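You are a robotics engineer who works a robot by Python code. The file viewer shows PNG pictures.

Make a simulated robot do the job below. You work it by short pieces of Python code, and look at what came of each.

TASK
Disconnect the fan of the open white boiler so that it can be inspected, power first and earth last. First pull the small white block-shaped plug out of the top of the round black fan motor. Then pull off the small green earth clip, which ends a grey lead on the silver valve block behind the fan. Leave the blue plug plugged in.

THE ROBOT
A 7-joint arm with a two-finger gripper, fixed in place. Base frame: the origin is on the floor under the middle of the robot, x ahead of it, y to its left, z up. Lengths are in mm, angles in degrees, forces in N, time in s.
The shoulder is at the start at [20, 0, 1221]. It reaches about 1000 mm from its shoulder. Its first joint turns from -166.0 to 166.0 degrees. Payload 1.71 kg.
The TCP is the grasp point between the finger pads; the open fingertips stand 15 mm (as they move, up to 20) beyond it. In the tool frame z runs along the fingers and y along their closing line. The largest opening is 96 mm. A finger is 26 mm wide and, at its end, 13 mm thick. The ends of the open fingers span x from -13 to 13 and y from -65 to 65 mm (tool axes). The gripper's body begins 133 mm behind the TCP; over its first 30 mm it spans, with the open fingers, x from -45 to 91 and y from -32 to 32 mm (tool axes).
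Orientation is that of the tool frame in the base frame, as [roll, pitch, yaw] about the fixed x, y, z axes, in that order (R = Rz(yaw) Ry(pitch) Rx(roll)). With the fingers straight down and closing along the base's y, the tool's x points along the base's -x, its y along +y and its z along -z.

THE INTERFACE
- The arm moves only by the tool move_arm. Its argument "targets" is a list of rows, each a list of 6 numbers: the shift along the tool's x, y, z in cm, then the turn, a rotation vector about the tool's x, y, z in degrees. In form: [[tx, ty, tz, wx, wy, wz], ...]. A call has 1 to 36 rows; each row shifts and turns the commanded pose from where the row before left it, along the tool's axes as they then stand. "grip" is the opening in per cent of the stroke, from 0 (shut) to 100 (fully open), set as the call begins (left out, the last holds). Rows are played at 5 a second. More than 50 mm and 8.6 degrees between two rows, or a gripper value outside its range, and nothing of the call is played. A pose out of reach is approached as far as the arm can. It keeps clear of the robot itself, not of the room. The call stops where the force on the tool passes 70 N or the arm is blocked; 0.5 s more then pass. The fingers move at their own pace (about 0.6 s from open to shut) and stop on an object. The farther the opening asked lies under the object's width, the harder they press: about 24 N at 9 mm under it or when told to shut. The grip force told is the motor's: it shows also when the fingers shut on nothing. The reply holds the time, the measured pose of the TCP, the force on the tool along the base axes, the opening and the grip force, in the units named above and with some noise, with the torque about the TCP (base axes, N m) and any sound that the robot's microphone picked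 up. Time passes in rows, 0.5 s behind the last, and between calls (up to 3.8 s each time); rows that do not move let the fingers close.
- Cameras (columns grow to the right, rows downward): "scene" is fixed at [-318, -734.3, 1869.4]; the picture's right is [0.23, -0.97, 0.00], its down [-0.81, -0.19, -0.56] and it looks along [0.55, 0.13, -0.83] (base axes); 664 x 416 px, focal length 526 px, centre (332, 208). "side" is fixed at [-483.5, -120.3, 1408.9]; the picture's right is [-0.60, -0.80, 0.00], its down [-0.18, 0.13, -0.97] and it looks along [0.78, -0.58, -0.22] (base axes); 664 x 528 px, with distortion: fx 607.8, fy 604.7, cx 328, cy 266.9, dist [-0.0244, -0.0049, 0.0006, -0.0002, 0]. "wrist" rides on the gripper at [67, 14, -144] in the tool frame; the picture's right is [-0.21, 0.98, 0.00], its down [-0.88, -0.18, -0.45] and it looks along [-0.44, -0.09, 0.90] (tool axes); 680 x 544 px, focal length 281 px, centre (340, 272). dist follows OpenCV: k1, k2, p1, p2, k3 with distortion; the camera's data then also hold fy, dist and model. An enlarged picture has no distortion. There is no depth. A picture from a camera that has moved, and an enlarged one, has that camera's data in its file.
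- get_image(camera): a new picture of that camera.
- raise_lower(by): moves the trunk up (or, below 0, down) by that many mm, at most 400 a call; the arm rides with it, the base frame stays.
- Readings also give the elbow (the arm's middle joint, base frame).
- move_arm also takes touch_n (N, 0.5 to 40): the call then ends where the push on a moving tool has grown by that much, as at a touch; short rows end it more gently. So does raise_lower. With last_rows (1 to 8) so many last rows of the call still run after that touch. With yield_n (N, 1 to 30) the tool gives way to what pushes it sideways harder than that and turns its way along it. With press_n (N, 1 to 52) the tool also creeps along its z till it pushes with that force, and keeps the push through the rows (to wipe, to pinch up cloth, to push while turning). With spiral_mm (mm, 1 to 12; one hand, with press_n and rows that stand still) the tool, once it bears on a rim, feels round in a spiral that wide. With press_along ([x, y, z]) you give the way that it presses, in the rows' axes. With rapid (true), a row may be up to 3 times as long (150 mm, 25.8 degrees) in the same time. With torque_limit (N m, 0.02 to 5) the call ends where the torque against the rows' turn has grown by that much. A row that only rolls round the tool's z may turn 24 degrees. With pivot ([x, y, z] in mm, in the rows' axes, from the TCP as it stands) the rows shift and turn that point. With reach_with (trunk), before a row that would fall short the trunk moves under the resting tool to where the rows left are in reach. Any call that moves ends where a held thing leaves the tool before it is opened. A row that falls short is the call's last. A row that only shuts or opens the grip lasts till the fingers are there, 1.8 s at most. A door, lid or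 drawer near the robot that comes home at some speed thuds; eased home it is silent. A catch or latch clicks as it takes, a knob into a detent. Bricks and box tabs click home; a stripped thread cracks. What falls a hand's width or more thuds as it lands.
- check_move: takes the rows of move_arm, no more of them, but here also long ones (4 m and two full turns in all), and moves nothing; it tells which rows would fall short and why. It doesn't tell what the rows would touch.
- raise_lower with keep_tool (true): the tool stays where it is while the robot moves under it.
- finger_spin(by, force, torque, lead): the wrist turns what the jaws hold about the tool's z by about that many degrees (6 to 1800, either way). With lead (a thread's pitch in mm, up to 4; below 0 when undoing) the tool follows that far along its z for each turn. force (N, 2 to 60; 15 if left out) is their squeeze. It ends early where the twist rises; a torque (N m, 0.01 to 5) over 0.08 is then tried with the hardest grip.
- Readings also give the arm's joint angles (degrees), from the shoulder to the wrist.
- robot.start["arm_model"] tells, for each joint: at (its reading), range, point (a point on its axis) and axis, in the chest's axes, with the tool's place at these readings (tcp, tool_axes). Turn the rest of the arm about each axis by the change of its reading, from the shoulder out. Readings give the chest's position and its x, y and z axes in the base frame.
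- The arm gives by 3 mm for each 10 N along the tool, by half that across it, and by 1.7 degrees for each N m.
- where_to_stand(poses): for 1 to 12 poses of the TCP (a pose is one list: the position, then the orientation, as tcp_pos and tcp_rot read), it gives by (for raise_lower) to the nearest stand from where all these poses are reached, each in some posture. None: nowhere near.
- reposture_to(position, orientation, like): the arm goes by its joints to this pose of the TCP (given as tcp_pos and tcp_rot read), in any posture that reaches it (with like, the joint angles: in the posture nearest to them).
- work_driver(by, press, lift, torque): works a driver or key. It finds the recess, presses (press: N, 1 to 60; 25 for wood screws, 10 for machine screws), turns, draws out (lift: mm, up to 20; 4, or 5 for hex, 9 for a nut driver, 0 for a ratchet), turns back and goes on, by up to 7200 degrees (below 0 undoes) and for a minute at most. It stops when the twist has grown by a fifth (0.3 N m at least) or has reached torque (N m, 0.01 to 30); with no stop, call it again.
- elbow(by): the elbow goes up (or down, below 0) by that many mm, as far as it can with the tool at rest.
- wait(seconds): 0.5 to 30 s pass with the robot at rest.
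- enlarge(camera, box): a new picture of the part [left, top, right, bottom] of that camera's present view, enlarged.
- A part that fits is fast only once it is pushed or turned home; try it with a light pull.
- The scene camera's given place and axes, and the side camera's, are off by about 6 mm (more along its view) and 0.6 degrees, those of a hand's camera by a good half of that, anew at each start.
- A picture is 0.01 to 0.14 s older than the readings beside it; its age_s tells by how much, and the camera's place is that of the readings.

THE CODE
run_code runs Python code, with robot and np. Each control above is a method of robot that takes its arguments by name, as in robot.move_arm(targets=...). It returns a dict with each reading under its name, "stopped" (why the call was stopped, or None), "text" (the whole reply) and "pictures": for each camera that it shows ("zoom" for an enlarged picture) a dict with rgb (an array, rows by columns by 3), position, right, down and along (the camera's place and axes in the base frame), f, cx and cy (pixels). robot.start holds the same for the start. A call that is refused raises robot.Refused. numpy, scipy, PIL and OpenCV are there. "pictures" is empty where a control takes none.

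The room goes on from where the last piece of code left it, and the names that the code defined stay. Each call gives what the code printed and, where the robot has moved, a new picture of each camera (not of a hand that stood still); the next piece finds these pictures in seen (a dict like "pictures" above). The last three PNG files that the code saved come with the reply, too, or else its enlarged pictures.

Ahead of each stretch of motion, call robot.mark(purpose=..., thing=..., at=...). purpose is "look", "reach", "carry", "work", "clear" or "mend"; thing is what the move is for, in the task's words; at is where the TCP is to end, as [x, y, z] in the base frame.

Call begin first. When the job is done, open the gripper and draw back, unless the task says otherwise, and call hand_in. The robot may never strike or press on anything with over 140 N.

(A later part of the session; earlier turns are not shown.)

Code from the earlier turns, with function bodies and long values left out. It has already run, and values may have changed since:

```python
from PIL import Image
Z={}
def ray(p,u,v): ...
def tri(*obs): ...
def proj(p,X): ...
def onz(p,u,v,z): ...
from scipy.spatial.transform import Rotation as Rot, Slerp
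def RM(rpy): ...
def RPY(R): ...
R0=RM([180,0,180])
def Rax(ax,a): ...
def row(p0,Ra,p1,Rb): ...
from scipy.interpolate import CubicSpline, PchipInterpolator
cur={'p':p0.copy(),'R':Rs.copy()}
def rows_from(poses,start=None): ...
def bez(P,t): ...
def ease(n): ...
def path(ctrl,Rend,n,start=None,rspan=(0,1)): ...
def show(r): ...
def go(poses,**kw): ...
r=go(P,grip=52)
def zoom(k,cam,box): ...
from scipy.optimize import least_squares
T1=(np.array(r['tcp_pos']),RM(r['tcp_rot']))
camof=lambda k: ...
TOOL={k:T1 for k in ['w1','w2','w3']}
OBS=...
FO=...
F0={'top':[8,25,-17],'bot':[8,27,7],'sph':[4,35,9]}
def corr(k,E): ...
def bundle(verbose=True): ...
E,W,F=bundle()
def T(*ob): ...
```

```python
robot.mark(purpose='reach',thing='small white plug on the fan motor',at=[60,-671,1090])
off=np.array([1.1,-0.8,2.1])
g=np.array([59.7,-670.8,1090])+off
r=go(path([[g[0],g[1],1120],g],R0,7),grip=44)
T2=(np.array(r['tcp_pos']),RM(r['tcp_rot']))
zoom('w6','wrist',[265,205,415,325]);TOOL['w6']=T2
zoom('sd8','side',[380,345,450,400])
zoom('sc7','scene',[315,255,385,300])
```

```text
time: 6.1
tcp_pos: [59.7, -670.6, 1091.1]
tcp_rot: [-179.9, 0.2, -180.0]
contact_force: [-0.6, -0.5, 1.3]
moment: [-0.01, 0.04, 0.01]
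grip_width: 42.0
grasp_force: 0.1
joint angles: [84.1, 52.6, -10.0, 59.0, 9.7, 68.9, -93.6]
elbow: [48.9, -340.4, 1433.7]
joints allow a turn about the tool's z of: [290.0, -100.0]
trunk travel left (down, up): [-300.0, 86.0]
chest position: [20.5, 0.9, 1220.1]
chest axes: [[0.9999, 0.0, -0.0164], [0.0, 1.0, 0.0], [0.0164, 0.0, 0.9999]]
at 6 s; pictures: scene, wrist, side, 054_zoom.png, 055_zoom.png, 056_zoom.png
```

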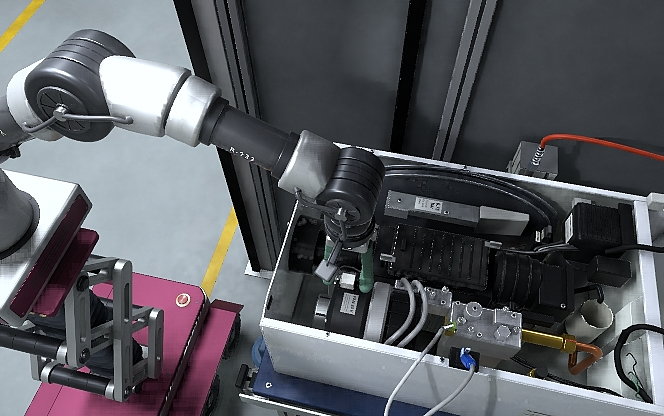

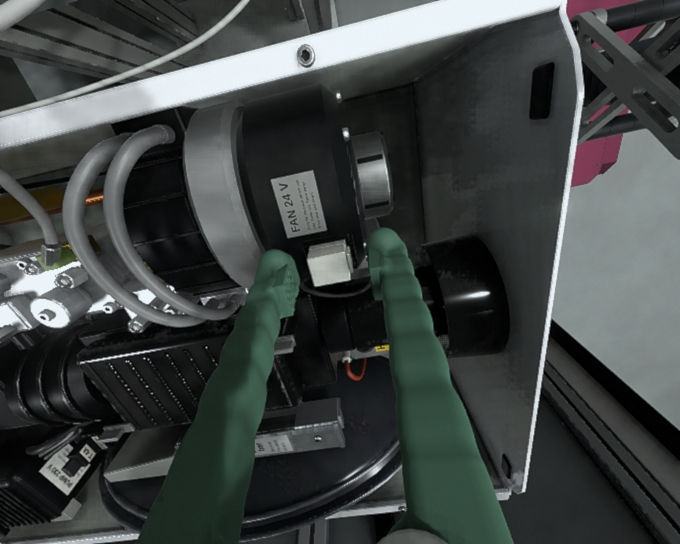

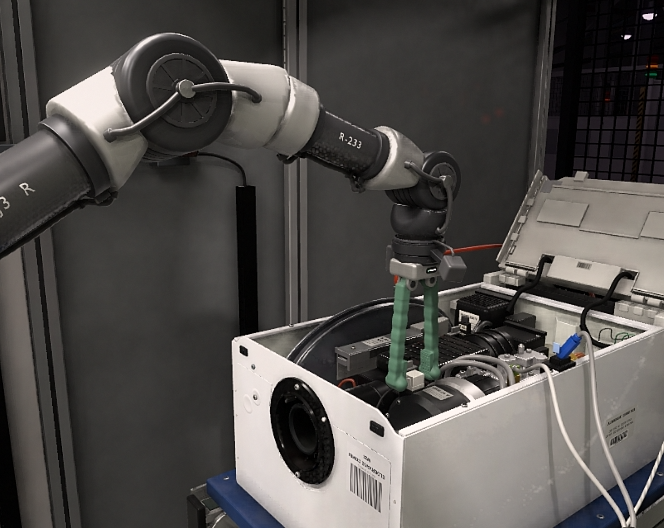

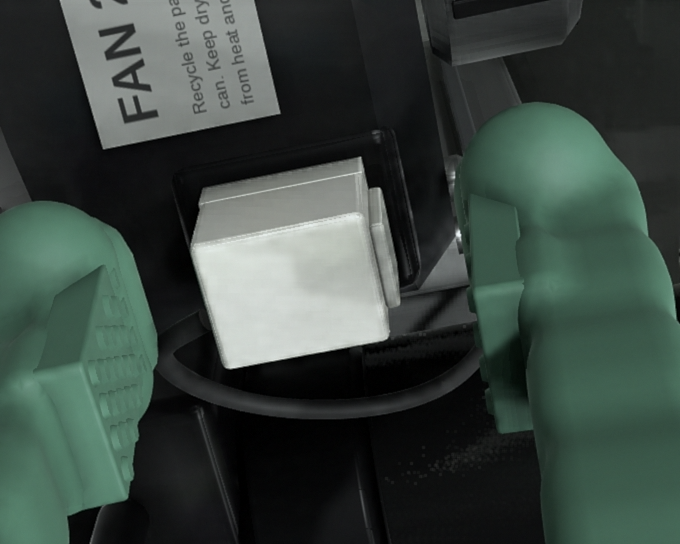

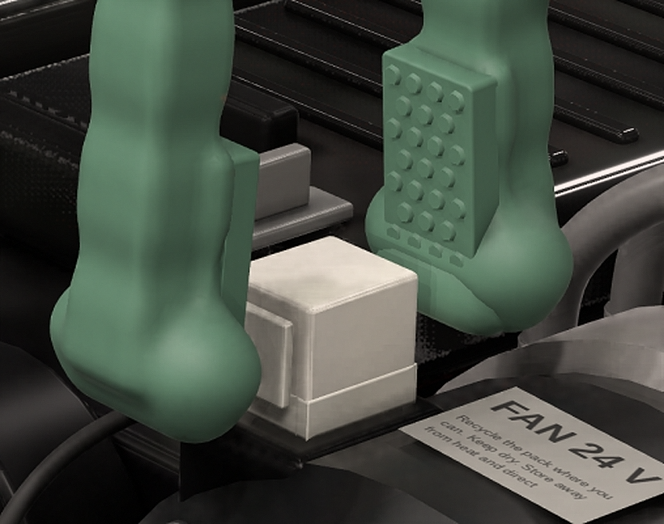

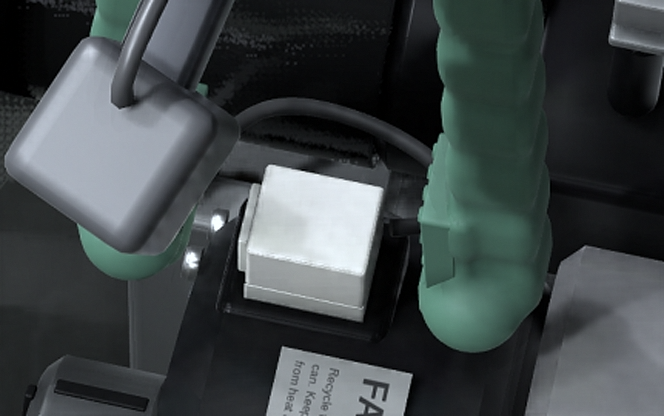

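```python
def bright(k,name,g=0.5):
    a=(255*(Z[k]['rgb']/255.)**g).astype(np.uint8);Image.fromarray(a).save(name)
zoom('w7','wrist',[285,245,355,301]);TOOL['w7']=T2
zoom('sc8','scene',[338,265,372,291])
bright('w7','a.png');bright('sc8','b.png');bright('sc4','c.png')
```

```text
at 6 s; pictures: a.png, b.png, c.png
```

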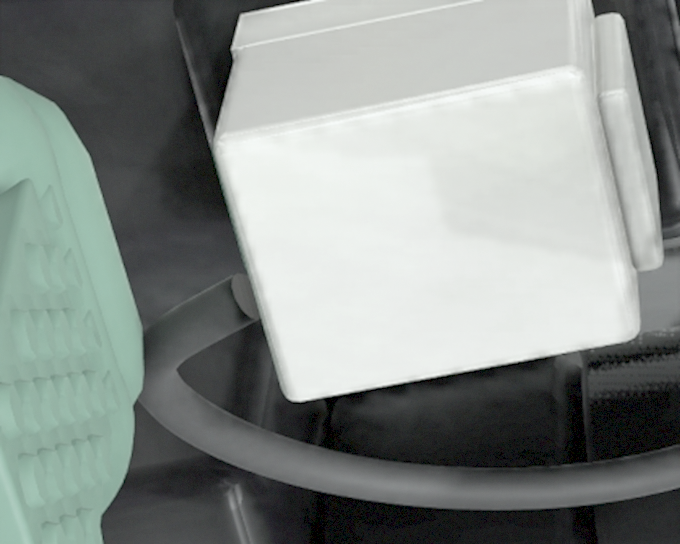

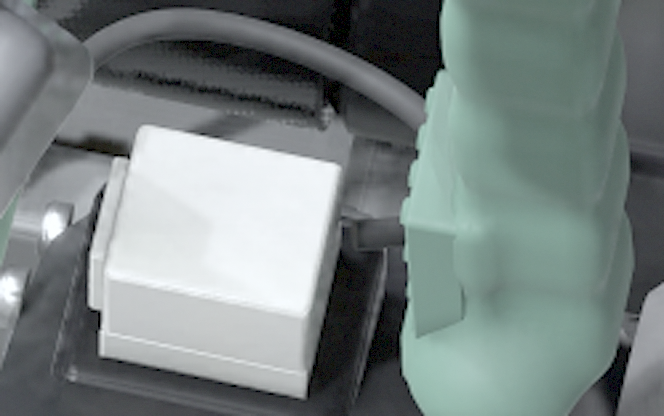

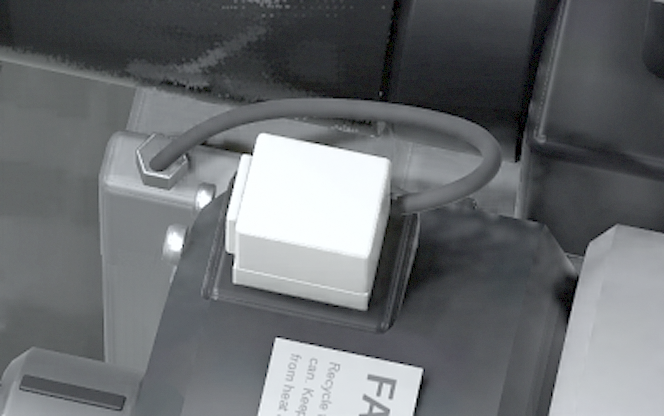

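```python
AM=robot.start['arm_model']
CH=np.array(robot.start['chest position']);CA=np.array(robot.start['chest axes']).T
def fk(q,dz=0,all=False):
    Rr=np.eye(3);t=np.zeros(3);pts=[]
    for i in range(7):
        a=np.array(AM['axis'][i]);a=a/np.linalg.norm(a);p=np.array(AM['point'][i])
        pts.append(CH+[0,0,dz]+CA@(Rr@p+t))
        Ri=Rot.from_rotvec(a*np.radians(q[i]-AM['at'][i])).as_matrix()
        t=t+Rr@(p-Ri@p);Rr=Rr@Ri
    P=CH+[0,0,dz]+CA@(Rr@np.array(AM['tcp'])+t);R=CA@Rr@np.array(AM['tool_axes']).T
    return (P,R,pts) if all else (P,R)
print(fk(r['joint angles']), r['tcp_pos'])
for q4 in (2,10,20,30,40,60):
    P,R,pts=fk([84,52,0,q4,0,60,-93],all=True);print(q4,np.linalg.norm(pts[5]-pts[1]),np.linalg.norm(P-pts[5]))
pc,Rc=cur['p'],cur['R']
for yaw in (90,-90):
    R1=Rax([0,0,1],yaw)@R0
    print('turn',yaw,robot.check_move(targets=[row(pc,Rc,pc,R1)])['text'])
    for lean in (28,32,36,40,45):
        R2=Rax([1,0,0],-lean)@R1
        print(' ',lean,robot.check_move(targets=[row(pc,Rc,pc,R1),row(pc,R1,[28,-800,1130],R2),row([28,-800,1130],R2,[28,-848,1066],R2),row([28,-848,1066],R2,[28,-848,1090],R2)])['text'])
```

```text
(array([  40.8, -670.3, 1092.8]), array([[-1.,  0.,  0.],
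       [ 0.,  1., -0.],
       [-0., -0., -1.]])) [59.7, -670.6, 1091.1]
2 741.2718891668407 256.945706960806
10 743.9571024127795 256.9467611638738
20 742.2555572762067 256.9482863943221
30 734.9484204985494 256.94986931918163
40 722.0926746849482 256.9513190139665
60 680.1794199047911 256.9531564648504
turn 90 every row is in reach
  28 every row is in reach
  32 every row is in reach
  36 every row is in reach
  40 every row is in reach
  45 every row is in reach
turn -90 every row is in reach
  28 every row is in reach
  32 every row is in reach
  36 every row is in reach
  40 every row is in reach
  45 every row is in reach
at 6 s; pictures: scene, wrist, side
```

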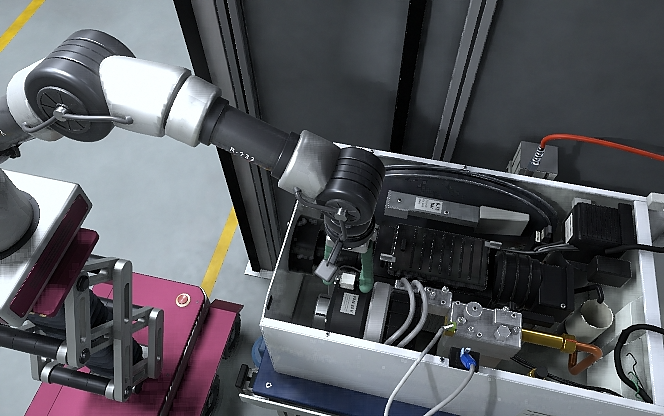

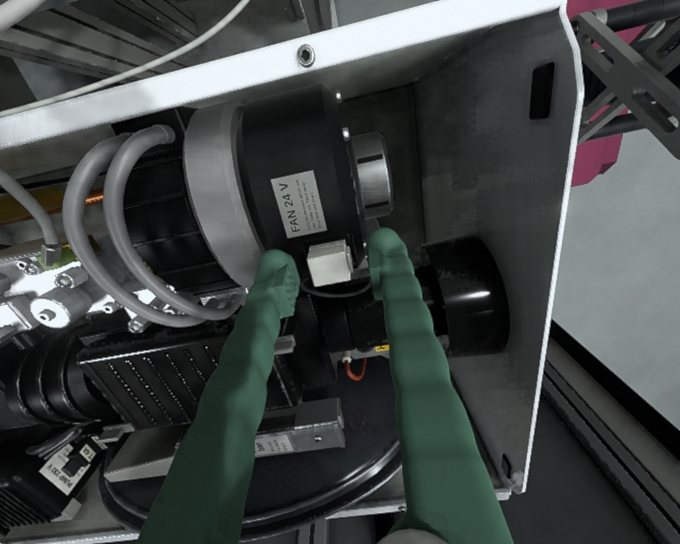

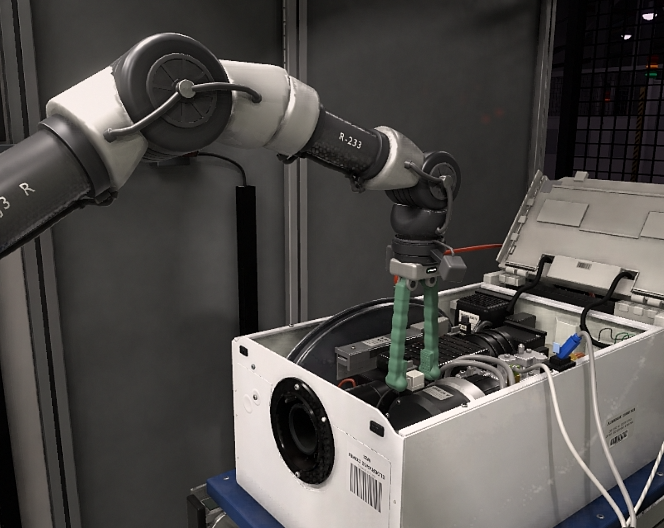

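```python
OBS['lab1']=[('sc4',275,338),('sd4',426,392),('w1',306,77),('w6',280,114)]
OBS['pA'].append(('w6',391,339));OBS['pB'].append(('w6',225,371));OBS['pC'].append(('w6',190,245));OBS['pD'].append(('w6',364,211));OBS['pDb'].append(('w6',361,157))
E,W,F=bundle()
R1=Rax([0,0,1],-90)@R0
g=np.array([59.8,-670.5,1090.5])+np.array([1.1,-1.0,1.0])
n=14
P=[]
for e in ease(n):
    p=cur['p']*(1-e)+g*e+np.array([0,0,10*np.sin(np.pi*e)**0.8 if e<0.999 else 0])
    P.append((p,Rax([0,0,1],-90*e)@R0))
rw=np.array(rows_from(P));print(np.linalg.norm(rw[:,3:],axis=1).max())
robot.mark(purpose='mend',thing='small white plug: turn the fingers off its lead',at=[60,-670.5,1090.5])
r=go(P,grip=38)
T3=(np.array(r['tcp_pos']),RM(r['tcp_rot']))
zoom('w8','wrist',[265,205,415,325]);TOOL['w8']=T3
zoom('sd9','side',[380,345,450,400])
zoom('sc9','scene',[315,255,385,300])
```

```text
{'scene': array([-5.9, -0.9, -0.4,  0.1,  0.1, -0.1]), 'side': array([ 4.3, -0.3, -1.6, -0.2,  0. , -0.1]), 'wrist': array([-0.7,  5. ,  7.1, -0.2,  0. , -0.1])}
{'top': array([  8.7,  23.7, -22. ]), 'bot': array([ 8.7, 26.3,  3.9]), 'sph': array([ 7.9, 35.1,  8.4])}
pA [  68.6 -661.1 1086.3]
pB [  68.9 -682.7 1086.3]
pC [  51.4 -682.9 1086.1]
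pD [  51.  -661.2 1086.3]
pDb [  51.2 -661.2 1066.8]
pCb [  51.2 -683.1 1067. ]
cyl [  66.1 -883.4 1063.4]
scr [  31.4 -898.3 1041.6]
cA [  33.4 -845.6 1064.3]
cB [  33.5 -855.6 1064.5]
cC [  23.3 -855.8 1064.2]
rim [ -37.7 -660.1 1082.6]
rim2 [ -38.7 -838.6 1083. ]
lab1 [  42.1 -670.2 1069.5]
[('sph(1, 1)', 'sd5', array([-1.1, -0.2])), ('sph(1, -1)', 'sd5', array([-1.6, -0.3])), ('sph(1, -1)', 'sc6', array([0.9, 0.3])), ('sph(1, -1)', 'w2', array([ 0.4, -1. ]))]
8.475218658892144
time: 9.3
tcp_pos: [59.6, -670.1, 1091.3]
tcp_rot: [179.8, -0.1, 90.0]
contact_force: [0.7, -0.4, 1.2]
moment: [0.01, 0.0, 0.02]
grip_width: 36.0
grasp_force: 0.0
joint angles: [76.4, 54.8, -27.5, 59.1, 24.7, 71.2, -11.6]
elbow: [83.4, -344.5, 1424.4]
joints allow a turn about the tool's z of: [200.0, -190.0]
trunk travel left (down, up): [-300.0, 86.0]
chest position: [20.5, 0.9, 1220.0]
chest axes: [[0.9999, 0.0, -0.0165], [0.0, 1.0, 0.0], [0.0165, 0.0, 0.9999]]
at 9 s; pictures: scene, wrist, side, 074_zoom.png, 075_zoom.png, 076_zoom.png
```

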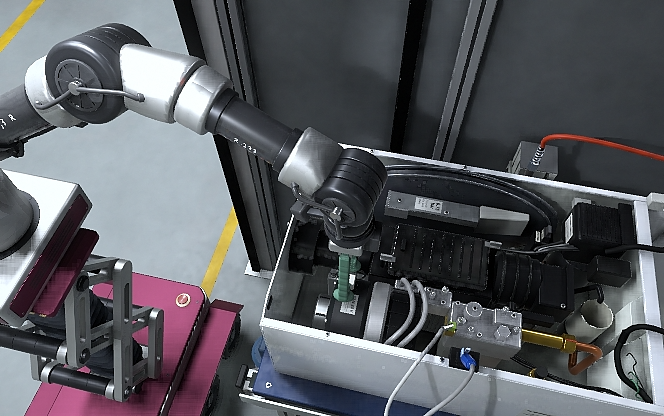

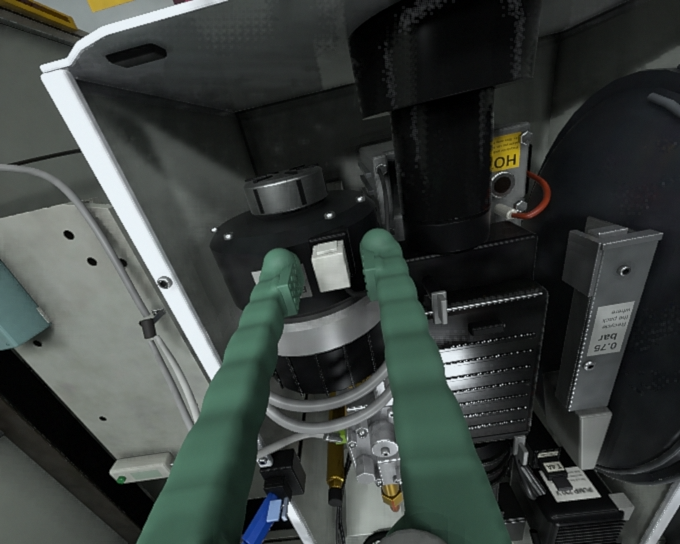

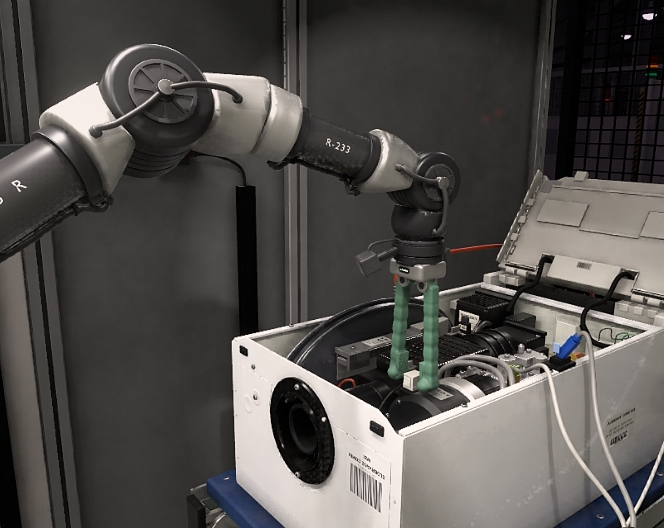

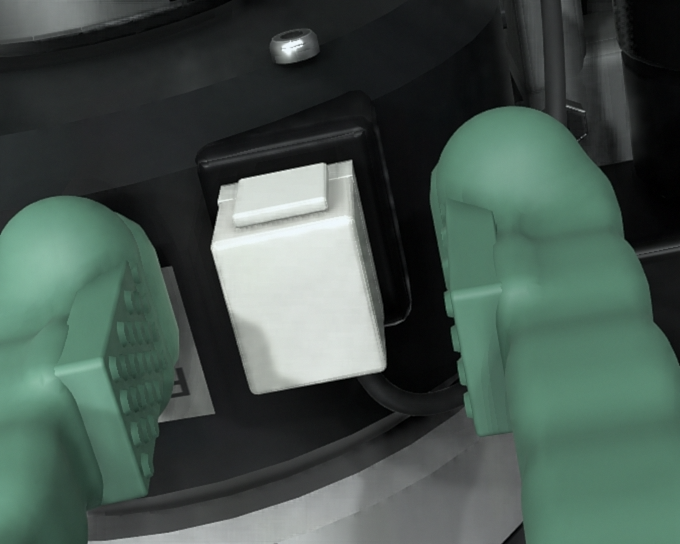

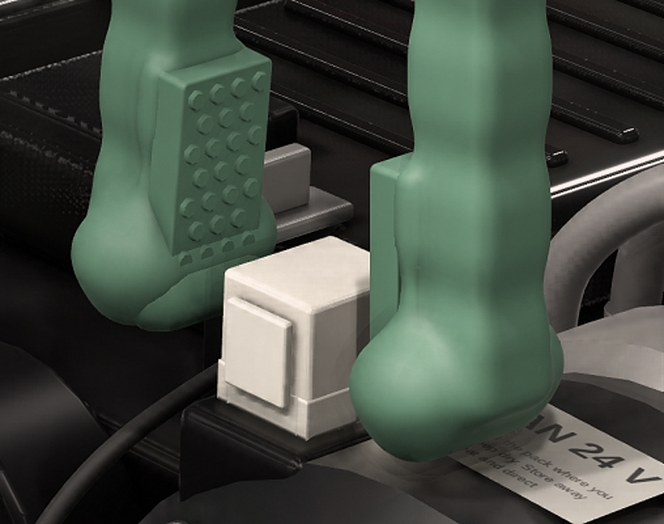

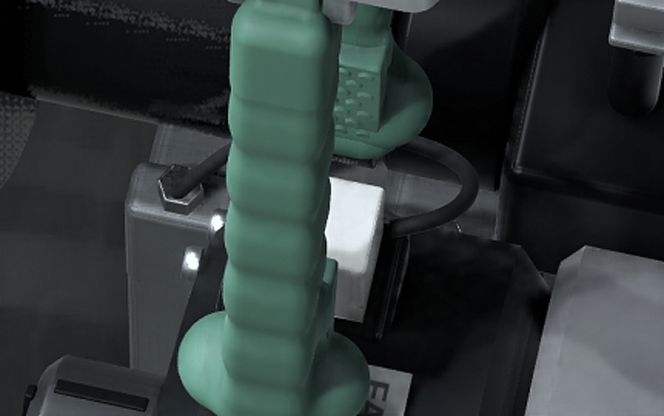

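```python
for n,uv in dict(pD=(212,246),pA=(356,217),pB=(387,371),pC=(251,395)).items():
    print(n,proj(corr('w8',E),W[n]),uv); OBS[n].append(('w8',)+uv)
E,W,F=bundle()
zoom('w9','wrist',[300,120,480,264]);TOOL['w9']=T3
zoom('w10','wrist',[255,365,425,501]);TOOL['w10']=T3
bright('w9','a.png',0.6);bright('w10','b.png',0.8)
zoom('sc10','scene',[290,235,400,330]);bright('sc10','c.png',0.55)
```

```text
pD [215.7 235.9] (212, 246)
pA [358.7 207.5] (356, 217)
pB [394.3 361.9] (387, 371)
pC [260.8 387.3] (251, 395)
{'scene': array([-2.7, -1.5, -1.6,  0.1,  0.2,  0. ]), 'side': array([ 7.3, -1.4, -3. , -0.4,  0.2, -0.1]), 'wrist': array([-0.3,  5.2,  6.7, -0.1,  0.1, -0.2])}
{'top': array([  8.7,  23.8, -21.9]), 'bot': array([ 9. , 26.5,  3.8]), 'sph': array([ 8.4, 35.1,  8.1])}
pA [  67.9 -661.2 1086.8]
pB [  67.9 -682.7 1087. ]
pC [  50.5 -682.8 1087. ]
pD [  50.3 -661.3 1086.9]
pDb [  50.3 -661.2 1067.5]
pCb [  50.4 -683.1 1067.7]
cyl [  65.1 -882.4 1064.9]
scr [  30.5 -897.3 1043.4]
cA [  32.6 -844.9 1065.7]
cB [  32.7 -854.8 1066. ]
cC [  22.6 -855.  1065.7]
rim [ -38.1 -660.3 1083.4]
rim2 [ -39.  -838.  1084.5]
lab1 [  41.3 -670.2 1070.3]
[('pC', 'sc4', array([-0.8, -0.2])), ('top(1, 1)', 'w2', array([0.1, 0.8])), ('sph(1, 1)', 'sd5', array([-1.1, -0.3])), ('sph(1, -1)', 'sd5', array([-1.5, -0.2])), ('sph(1, -1)', 'sc6', array([1. , 0.4])), ('sph(1, -1)', 'w2', array([ 0.5, -1. ]))]
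at 9 s; pictures: a.png, b.png, c.png
```

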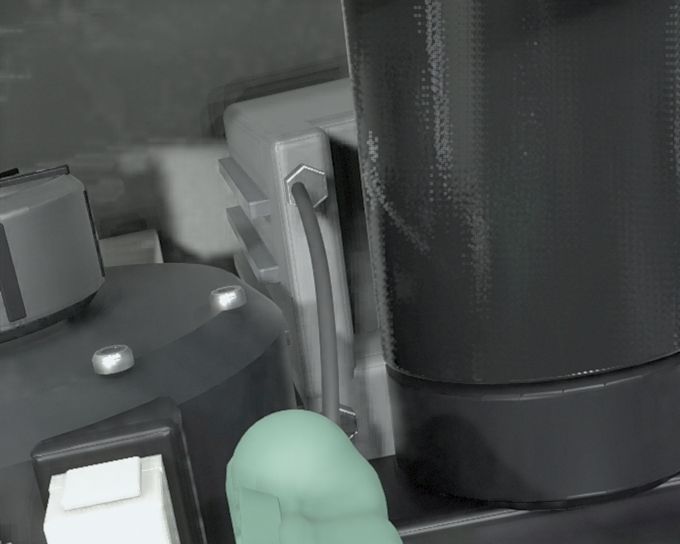

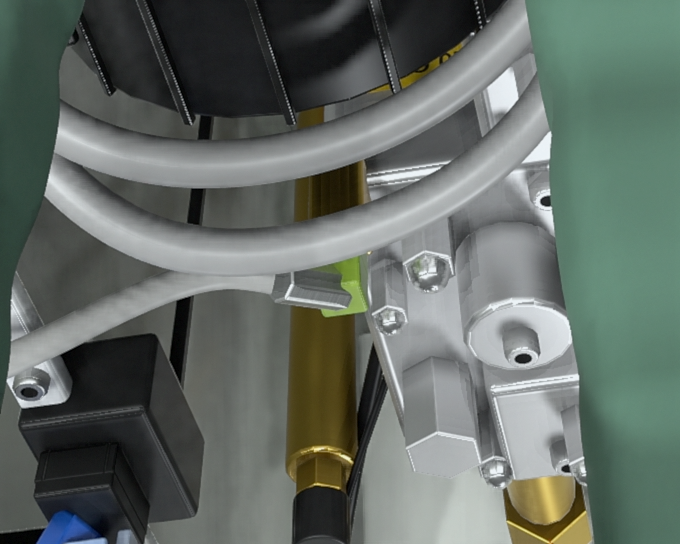

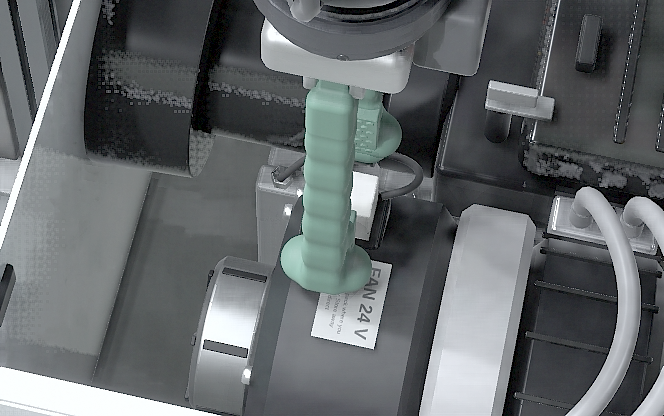

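```python
print('gland',T(('sc4',161,159),('w9',305,187)))
robot.mark(purpose='work',thing='small white plug: pull it out of the fan motor',at=[60,-670,1112])
r=go([(cur['p'],R1)]*3,grip=0)
if 13<r['grip_width']<20 and np.linalg.norm(r['contact_force'])<12:
    b=cur['p'].copy()
    r=go([(b+[0,0,dz],R1) for dz in (2,5,8,11,14,17,20,22)],touch_n=32)
    zoom('sd10','side',[380,345,450,400])
    zoom('w11','wrist',[265,205,415,325])
```

```text
gland (array([ 105. , -636.4,  993.4]), [0.4, 0.4])
time: 10.2
tcp_pos: [59.0, -670.7, 1090.9]
tcp_rot: [179.9, -0.1, 90.0]
contact_force: [-1.8, 1.3, 0.8]
mean force: [-0.6, 0.28, 0.23]
moment: [0.02, 0.05, -0.02]
grip_width: 18.0
grasp_force: 24.2
joint angles: [76.3, 54.8, -27.6, 59.0, 24.7, 71.3, -11.5]
elbow: [83.4, -344.5, 1424.4]
joints allow a turn about the tool's z of: [200.0, -190.0]
trunk travel left (down, up): [-300.0, 86.0]
chest position: [20.4, 1.0, 1220.1]
chest axes: [[0.9999, 0.0, -0.0164], [0.0, 1.0, 0.0], [0.0164, 0.0, 0.9999]]
time: 12.3
tcp_pos: [59.5, -671.0, 1111.7]
tcp_rot: [179.9, -0.1, 90.0]
contact_force: [0.0, 0.1, -1.3]
moment: [0.03, 0.04, 0.01]
grip_width: 18.0
grasp_force: 24.0
joint angles: [76.6, 53.8, -27.8, 57.2, 24.2, 74.0, -11.0]
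elbow: [80.9, -340.5, 1429.0]
joints allow a turn about the tool's z of: [190.0, -180.0]
trunk travel left (down, up): [-300.0, 86.0]
chest position: [20.6, 0.8, 1220.0]
chest axes: [[0.9999, 0.0, -0.0165], [0.0, 1.0, 0.0001], [0.0165, -0.0001, 0.9999]]
heard: pop
at 12 s; pictures: scene, wrist, side, 083_zoom.png, 084_zoom.png
```

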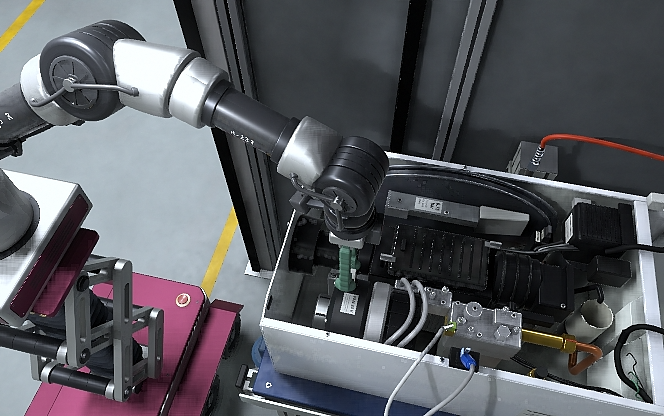

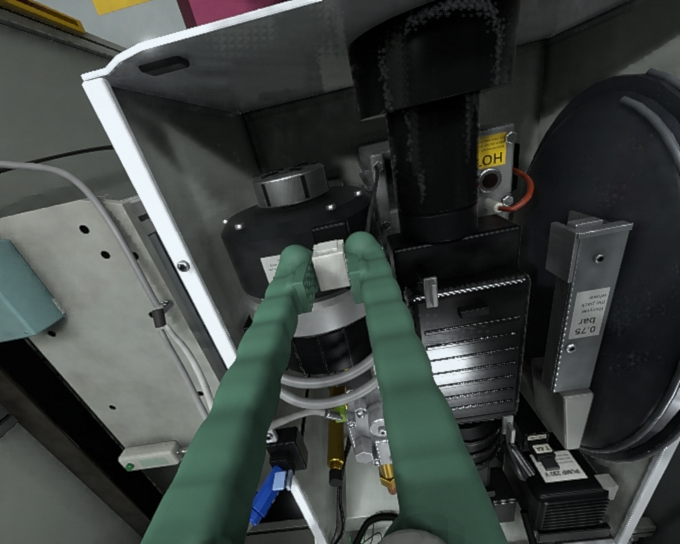

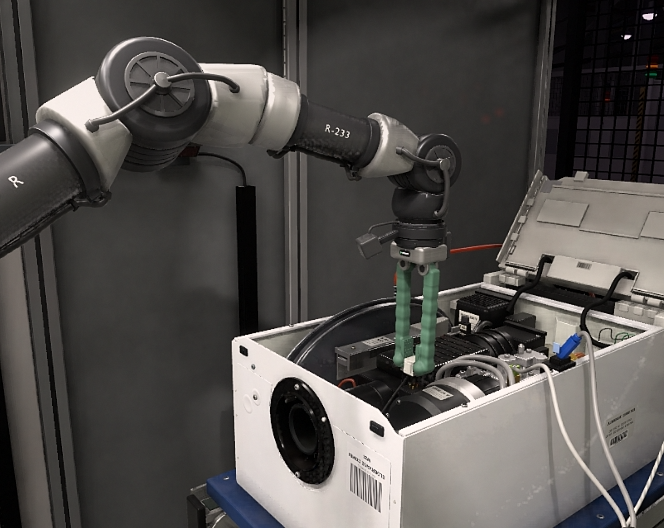

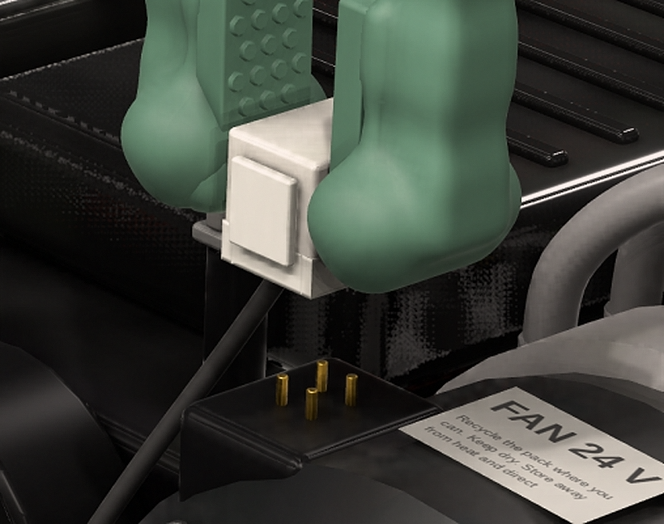

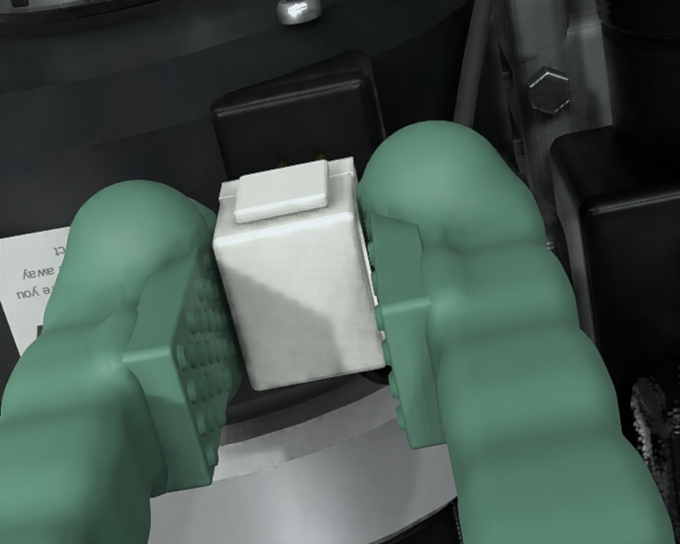

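```python
T4=(np.array(r['tcp_pos']),RM(r['tcp_rot']));TOOL['w11']=T4
zoom('w12','wrist',[360,190,520,318]);TOOL['w12']=T4
zoom('sc11','scene',[350,205,420,290])
zoom('sd11','side',[335,345,425,410])
bright('w12','a.png',0.5);bright('sc11','b.png',0.45);bright('sd11','c.png',0.45)
```

```text
at 12 s; pictures: a.png, b.png, c.png
```

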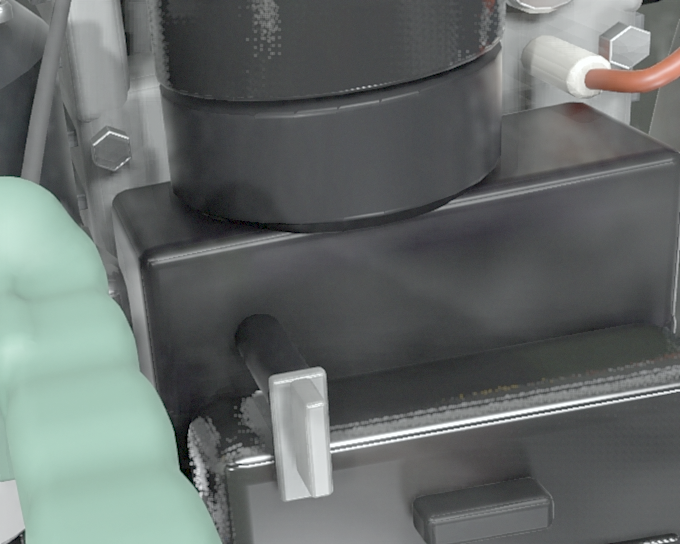

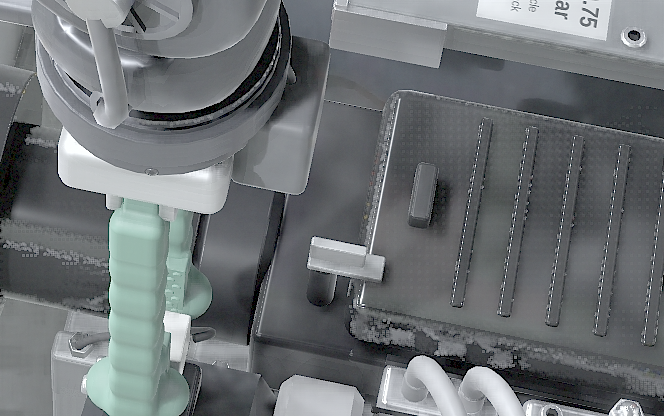

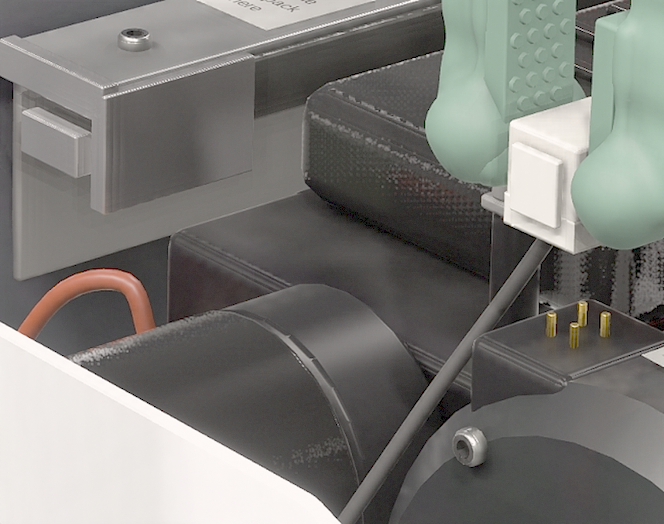

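```python
print('ledge corner -x',T(('w12',150,263),('sc11',253,337)))
print('ledge corner +x',T(('w12',678,156),('sd11',175,235)))
print('post base',T(('w12',258,335),('sc11',320,296)))
print('tab plate corners',T(('w12',271,374),('sc11',307,264),('sd4',142,125)),T(('w12',282,499),('sc11',382,277),('sd4',362,97)))
print('tab plate corners b',T(('w12',271,374),('sc11',307,264),('sd4',196,146)),T(('w12',326,368),('sd4',142,121)),T(('w12',282,499),('sc11',382,277),('sd4',362,92)))
print('cover corner +x', T(('sc11',396,93),('sd11',313,98)))
print('cover corner -x', T(('sc11',363,303),('w12',232,466)))
print('bar corner',T(('sc11',335,8),('sd11',104,90)), 'screw',T(('sc11',634,36),('sd11',134,35)))
print('hex2',T(('w12',111,147),('w1',290,328)))
zl=1033
for uv in [(150,263),(678,156),(670,325),(330,375),(258,335)]: print(uv,onz(corr('w12',E),*uv,zl))
print('pipe top', T(('w12',335,232),('sd11',305,285)))
print('ring',T(('sc1',436,147),('w1',140,345)), T(('sc1',500,165),('sd7',400,152)))
```

```text
ledge corner -x (array([ 106.1, -700.9, 1026.5]), [0.0, 0.0])
ledge corner +x (array([ 205.9, -698.6, 1029.7]), [0.8, 0.8])
post base (array([ 126.5, -721.3, 1027.7]), [0.8, 0.8])
tab plate corners (array([ 122.6, -713. , 1059.9]), [2.1, 2.6, 3.4]) (array([ 122. , -741.9, 1058. ]), [1.5, 1.5, 0.8])
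tab plate corners b (array([ 121.4, -714.8, 1058.4]), [1.8, 1.2, 1.0]) (array([ 129.9, -714.3, 1058.9]), [1.1, 1.1]) (array([ 121.8, -741.7, 1058.5]), [1.6, 1.4, 0.8])
cover corner +x (array([ 203.2, -735.1, 1053.5]), [0.5, 0.5])
cover corner -x (array([ 114.7, -736.9, 1050.4]), [1.2, 1.2])
bar corner (array([ 238.4, -706. , 1050.6]), [0.0, 0.0]) screw (array([ 311.5, -808. , 1004.7]), [28.6, 28.6])
hex2 (array([ 106.7, -689.5,  988.2]), [1.8, 1.8])
(150, 263) [ 105.2 -698.  1033. ]
(678, 156) [ 204.6 -696.6 1033. ]
(670, 325) [ 205.6 -732.4 1033. ]
(330, 375) [ 138.4 -730.  1033. ]
(258, 335) [ 124.7 -717.9 1033. ]
pipe top (array([ 141.2, -687.9, 1044.8]), [6.8, 6.8])
ring (array([  98.9, -717.4, 1011.6]), [2.5, 2.5]) (array([  70.5, -745.6, 1061. ]), [4.9, 4.9])
at 12 s; pictures: none, as the robot has not moved
```

```python
OBS['cyl'].append(('w10',523,358));OBS['rim2'].append(('w10',29,392))
OBS['cB'].append(('w10',366,311));OBS['cC'].append(('w10',326,317))
E,W,F=bundle()
print('ferrule lead end',T(('sc3',218,215),('sd3',128,236),('w3',405,172),('w10',279,287)))
print('ferrule clip end',T(('sc3',312,188),('w3',383,235),('w10',345,297)))
print('standoff1',T(('sc3',391,132),('w3',415,321),('w10',429,273)))
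print('standoff2',T(('sc3',484,218),('w3',296,274),('w10',389,321),('sd3',250,232)))
print('brass top -x,-y',T(('sc3',329,255),('sd3',199,328)), 'brass -x,+y',T(('sc3',258,241),('w3',450,175)),'brass +x,+y',T(('sc3',268,176),('w3',484,238)))
print('brass bottom',T(('sc3',237,277),('w3',497,160)))
print('big hex',T(('sc2',511,193),('sd3',467,88),('w3',50,360),('w10',441,455)))
# curves: triangulate hose centre lines
def curve_tri(k1,pts1,k2,pts2):
    c1,c2=corr(k1,E),corr(k2,E);pts2=np.array(pts2,float)
    t=np.r_[0,np.cumsum(np.linalg.norm(np.diff(pts2,axis=0),axis=1))]
    dense=CubicSpline(t,pts2)(np.linspace(0,t[-1],400));out=[]
    for u,v in pts1:
        best=min((tri((c1,u,v),(c2,a,b)) for a,b in dense),key=lambda x:x[1][0])
        out.append(best)
    return out
hoseB_w10=[(60,180),(120,222),(180,245),(250,252),(320,242),(390,220),(460,187),(520,135),(545,105)]
hoseB_sc2=[(143,30),(146,70),(140,115),(122,160),(92,200),(55,233),(25,258)]
for o in curve_tri('sc2',hoseB_sc2,'w10',hoseB_w10):print('hoseB',o)
hoseA_w10=[(62,122),(120,150),(190,162),(260,160),(330,146),(400,118),(460,78),(515,25)]
hoseA_sc2=[(85,30),(89,70),(83,115),(63,160),(33,197),(5,218)]
for o in curve_tri('sc2',hoseA_sc2,'w10',hoseA_w10):print('hoseA',o)
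lead_w10=[(275,285),(230,282),(180,285),(130,302),(70,328),(12,355)]
for o in curve_tri('sc2',[(215,195),(190,232),(160,268),(130,305)],'w10',lead_w10):print('lead',o)
zoom('sc12','scene',[380,270,520,416])
zoom('sd12','side',[470,330,664,528])
zoom('w13','wrist',[265,370,395,474]);TOOL['w13']=T4
```

```text
{'scene': array([-1.5, -2.2, -1.7,  0.2,  0.3,  0. ]), 'side': array([ 8.1, -1.3, -3.4, -0.5,  0.3, -0.2]), 'wrist': array([-0.4,  5.2,  6.5, -0.1,  0.2, -0.1])}
{'top': array([  8.7,  23.8, -22. ]), 'bot': array([ 9. , 26.5,  3.7]), 'sph': array([ 8.4, 35.1,  8. ])}
pA [  67.8 -661.3 1087. ]
pB [  67.9 -682.7 1087.2]
pC [  50.4 -682.8 1087.1]
pD [  50.2 -661.3 1087. ]
pDb [  50.3 -661.2 1067.7]
pCb [  50.3 -683.1 1067.9]
cyl [  64.9 -882.2 1065.3]
scr [  30.2 -897.  1043.9]
cA [  32.4 -844.7 1066.1]
cB [  32.4 -854.5 1066.6]
cC [  22.4 -854.9 1066.2]
rim [ -38.  -660.3 1083.5]
rim2 [ -38.8 -838.1 1084.6]
lab1 [  41.3 -670.2 1070.5]
[('pC', 'sc4', array([-0.8, -0.2])), ('sph(1, 1)', 'sd5', array([-1.1, -0.3])), ('sph(1, -1)', 'sd5', array([-1.5, -0.1])), ('sph(1, -1)', 'sc6', array([0.9, 0.4])), ('sph(1, -1)', 'w2', array([ 0.5, -1. ]))]
ferrule lead end (array([  16.7, -834.6, 1070.6]), [0.6, 0.8, 0.8, 0.8])
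ferrule clip end (array([  27.5, -850.5, 1064.8]), [0.4, 0.2, 0.6])
standoff1 (array([  45.8, -864.7, 1052.9]), [0.2, 0.3, 0.3])
standoff2 (array([  33. , -881.5, 1053.1]), [0.4, 0.5, 0.5, 0.5])
brass top -x,-y (array([  21.3, -856.2, 1051.8]), [0.3, 0.3]) brass -x,+y (array([  21.3, -844.1, 1051.4]), [0.3, 0.3]) brass +x,+y (array([  33.4, -844.5, 1051.4]), [0.2, 0.2])
brass bottom (array([  20.6, -843.5, 1038.7]), [1.7, 1.7])
big hex (array([  37.5, -931.1, 1058.6]), [0.4, 0.5, 0.0, 0.2])
hoseB (array([  57.4, -797.6, 1083.4]), [0.0, 0.0])
hoseB (array([  41.8, -800.4, 1085.5]), [0.0, 0.0])
hoseB (array([  24.2, -800.5, 1087.2]), [0.0, 0.0])
hoseB (array([   7.2, -796.7, 1086.4]), [0.1, 0.1])
hoseB (array([  -7.4, -789.2, 1082.5]), [0.0, 0.0])
hoseB (array([ -17.2, -781. , 1077.8]), [3.0, 3.0])
hoseB (array([ -21.9, -776.8, 1076.1]), [9.5, 9.5])
hoseA (array([  54.5, -778.1, 1079.8]), [0.0, 0.0])
hoseA (array([  39.3, -781.6, 1081.3]), [0.0, 0.0])
hoseA (array([  22.4, -782. , 1081.5]), [0.0, 0.0])
hoseA (array([   5. , -777.7, 1081. ]), [0.0, 0.0])
hoseA (array([  -9.1, -769.9, 1078. ]), [0.1, 0.1])
hoseA (array([ -13.7, -765.3, 1076.4]), [5.0, 5.0])
lead (array([   8. , -830.4, 1072. ]), [0.0, 0.0])
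lead (array([  -8.7, -823.1, 1076.8]), [0.0, 0.0])
lead (array([ -28.5, -813.6, 1090.9]), [0.0, 0.0])
lead (array([ -36.9, -809.9, 1089.8]), [6.6, 6.6])
at 12 s; pictures: 089_zoom.png, 090_zoom.png, 091_zoom.png
```

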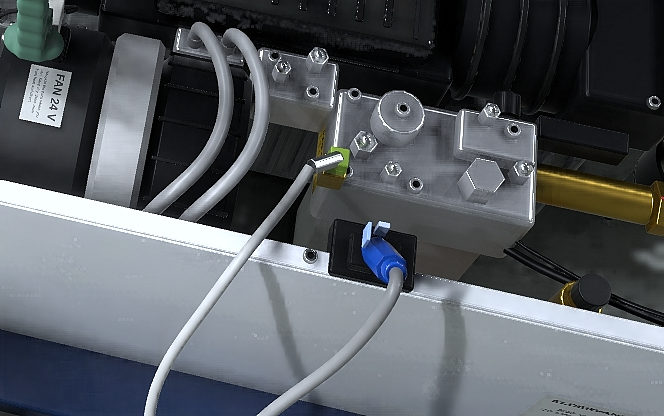

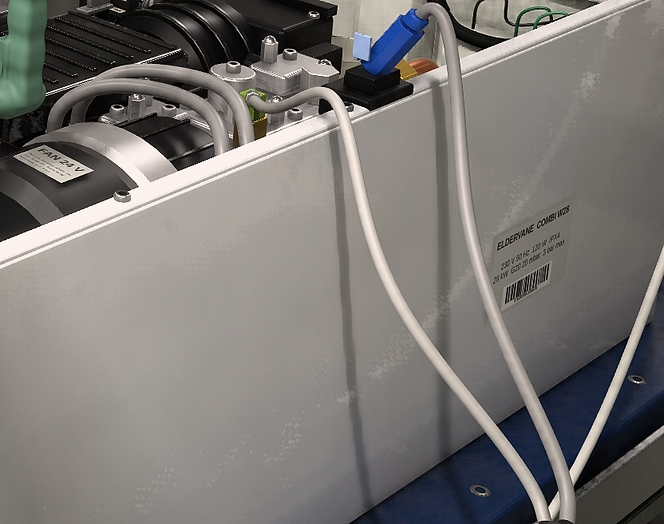

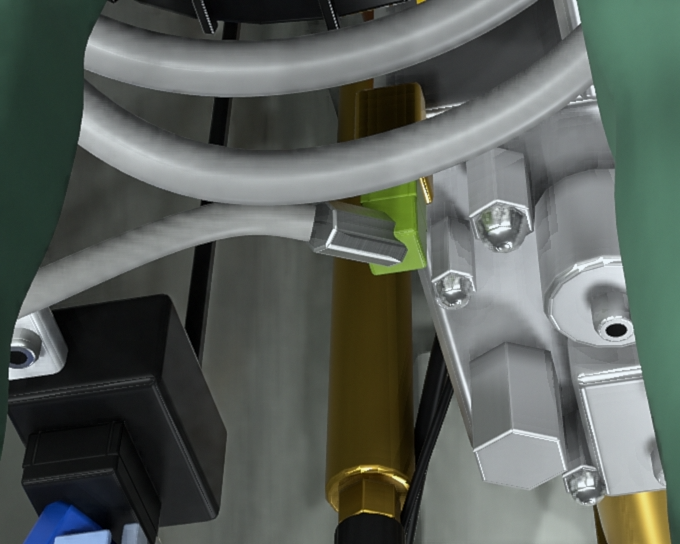

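```python
print('screws')
S=[T(('w9',113,352),('sd7',130,288)),T(('w9',228,292),('sd7',66,361))]
print(S)
ys=np.mean([s[0][1] for s in S])
def ony(p,u,v,y):
    o,d=ray(p,u,v);return o+d*(y-o[1])/d[1]
pts=[s[0] for s in S]+[ony(corr('w5',E),u,v,ys) for u,v in [(487,160),(465,57)]]
print(np.array(pts))
def circ(P):
    P=np.array(P);A=np.c_[2*P[:,0],2*P[:,2],np.ones(len(P))];s=np.linalg.lstsq(A,P[:,0]**2+P[:,2]**2,rcond=None)[0]
    return s[0],s[1],np.sqrt(s[2]+s[0]**2+s[1]**2)
print(circ(pts))
print('label', T(('sc1',331,299),('sd1',496,322),('w5',281,280)),T(('sc1',263,285),('sd1',423,349),('w5',394,256)),T(('sc1',344,208),('sd4',585,335),('w5',323,444)))
for o in curve_tri('w8',[(372,382),(395,398),(425,404),(455,399)],'sc9',[(388,229),(415,223),(445,212),(467,192),(462,168),(440,153),(405,143)]):print('lead',o)
for o in curve_tri('sd9',[(50,512),(90,465),(130,428),(170,397),(210,376)],'w9',[(300,188),(313,230),(323,290),(329,350),(331,415)]):print('lead2',o)
for o in curve_tri('sd10',[(103,515),(150,450),(200,382),(240,330),(268,292)],'w11',[(483,0),(474,60),(465,120),(450,200),(430,290)]):print('lead now',o)
```

```text
screws
[(array([  62.4, -648. , 1050.6]), [0.4, 0.4]), (array([  84. , -648.1, 1022.7]), [0.4, 0.4])]
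Traceback (most recent call last):
  File "code19", line 8, in <module>
    pts=[s[0] for s in S]+[ony(corr('w5',E),u,v,ys) for u,v in [(487,160),(465,57)]]
                               ~~~~^^^^^^^^
  File "code8", line 39, in corr
    Rt=TOOL[k][1];dR=Rt@dR@Rt.T;dp=Rt@dp
       ~~~~^^^
KeyError: 'w5'
at 12 s; pictures: none, as the robot has not moved
```

```python
TOOL['w5']=T1;TOOL['w4']=T1
pts=[s[0] for s in S]+[ony(corr('w5',E),u,v,ys) for u,v in [(487,160),(465,57)]]
print(np.array(pts))
def circ(P):
    P=np.array(P);A=np.c_[2*P[:,0],2*P[:,2],np.ones(len(P))];s=np.linalg.lstsq(A,P[:,0]**2+P[:,2]**2,rcond=None)[0]
    return s[0],s[1],np.sqrt(s[2]+s[0]**2+s[1]**2)
pts2=[s[0] for s in S]
print('label', T(('sc1',331,299),('sd1',496,322),('w5',281,280)),T(('sc1',263,285),('sd1',423,349),('w5',394,256)),T(('sc1',344,208),('sd4',585,335),('w5',323,444)))
pw=robot.get_image(camera='wrist')['pictures']['wrist'];Z['w14']=pw;TOOL['w14']=T4
zoom('w15','wrist',[210,150,390,294]);TOOL['w15']=T4;bright('w15','a.png',0.5)
for o in curve_tri('w8',[(372,382),(395,398),(425,404),(455,399)],'sc9',[(388,229),(415,223),(445,212),(467,192),(462,168),(440,153),(405,143)]):print('lead',o)
for o in curve_tri('sd9',[(50,512),(90,465),(130,428),(170,397),(210,376)],'w9',[(300,188),(313,230),(323,290),(329,350),(331,415)]):print('lead2',o)
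for o in curve_tri('sd10',[(103,515),(150,450),(200,382),(240,330),(268,292)],'w11',[(483,0),(474,60),(465,120),(450,200),(430,290)]):print('lead now',o)
zoom('sd13','side',[375,380,495,430]);bright('sd13','b.png',0.5)
```

```text
[[  62.4 -648.  1050.6]
 [  84.  -648.1 1022.7]
 [  -5.5 -648.1 1053.9]
 [ -27.6 -648.1 1019.1]]
label (array([   7.7, -693.9, 1068.6]), [0.4, 0.2, 0.4]) (array([   7.7, -670.1, 1068.6]), [0.2, 0.2, 0.0]) (array([  41. , -692.9, 1071.2]), [0.9, 0.4, 0.9])
lead (array([  64.9, -687.9, 1080.4]), [0.0, 0.0])
lead (array([  67.4, -691.5, 1079.6]), [0.0, 0.0])
lead (array([  71.2, -694.5, 1077.4]), [0.0, 0.0])
lead (array([  75.3, -696.3, 1074.5]), [0.0, 0.0])
lead2 (array([  99.8, -659.2, 1038.5]), [0.0, 0.0])
lead2 (array([  98.3, -665.5, 1044.9]), [0.0, 0.0])
lead2 (array([  96. , -668.1, 1050.5]), [2.2, 2.2])
lead2 (array([  93.4, -669.1, 1055.5]), [5.5, 5.5])
lead2 (array([  91.1, -670.5, 1058.8]), [8.6, 8.6])
lead now (array([  89.3, -659.9, 1041.9]), [0.0, 0.0])
lead now (array([  86.1, -665.8, 1051.7]), [0.0, 0.0])
lead now (array([  82.5, -671.9, 1062. ]), [0.0, 0.0])
lead now (array([  79.5, -676.6, 1070. ]), [0.0, 0.0])
lead now (array([  77.3, -679.8, 1075.8]), [0.0, 0.0])
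at 12 s; pictures: a.png, b.png
```

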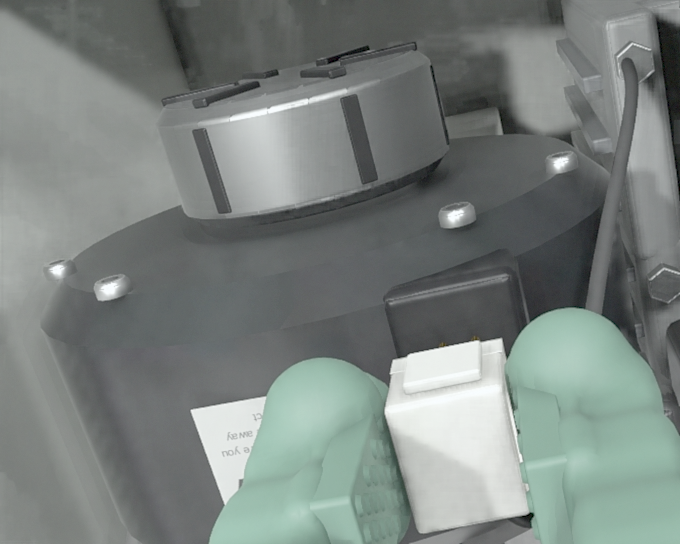

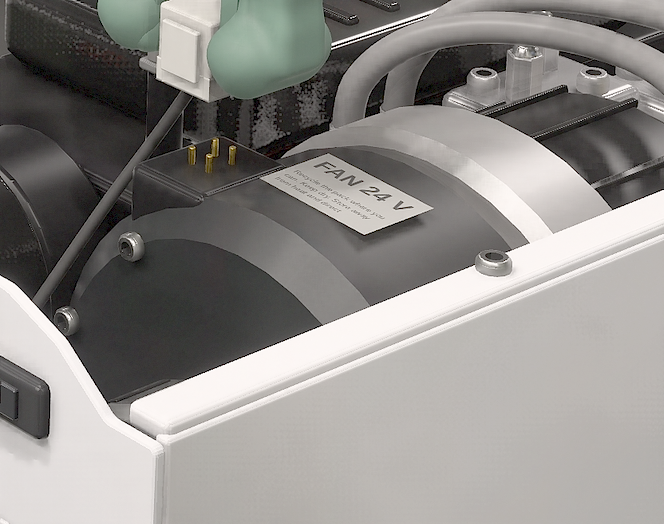

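```python
R2=Rax([0,0,1],-50)@R0
off=cur['p']-T4[0];print(off)
off=np.array([1.2,-0.8,1.3])
tp=np.array([30.5,-669.5,1096.0])+off
P=path([np.array([42,-670,1108])+off,np.array([30.5,-669.5,1105])+off,tp],R2,8,rspan=(0,0.92))
P+=[(tp-[0,0,d],R2) for d in (1.5,2.7,3.7,4.7,5.7,6.7)]
rw=np.array(rows_from(P));print(np.linalg.norm(rw[:,3:],axis=1).max())
robot.mark(purpose='carry',thing='small white plug: lay it on top of the motor, clear of its socket',at=[30.5,-669.5,1093])
r=go(P,touch_n=3)
zoom('sd14','side',[390,350,460,405])
zoom('w16','wrist',[265,205,415,325])
```

```text
[ 1.4 -0.5  1.8]
7.09069293478262
time: 15.9
tcp_pos: [30.7, -670.1, 1092.7]
tcp_rot: [-179.9, 0.1, 130.0]
contact_force: [0.5, 0.4, 0.0]
moment: [0.01, 0.03, 0.01]
grip_width: 18.0
grasp_force: 24.2
joint angles: [82.4, 53.2, -19.0, 59.4, 17.2, 69.8, -50.2]
elbow: [53.1, -342.9, 1432.1]
joints allow a turn about the tool's z of: [240.0, -150.0]
trunk travel left (down, up): [-300.0, 86.0]
chest position: [20.5, 1.0, 1220.0]
chest axes: [[0.9999, 0.0, -0.0164], [0.0, 1.0, 0.0], [0.0164, 0.0, 0.9999]]
stopped in row 14: the force on the tool changed by as much as was asked; the commanded pose now lies on the row's line, as far along as the tool got
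at 16 s; pictures: scene, wrist, side, 096_zoom.png, 097_zoom.png
```

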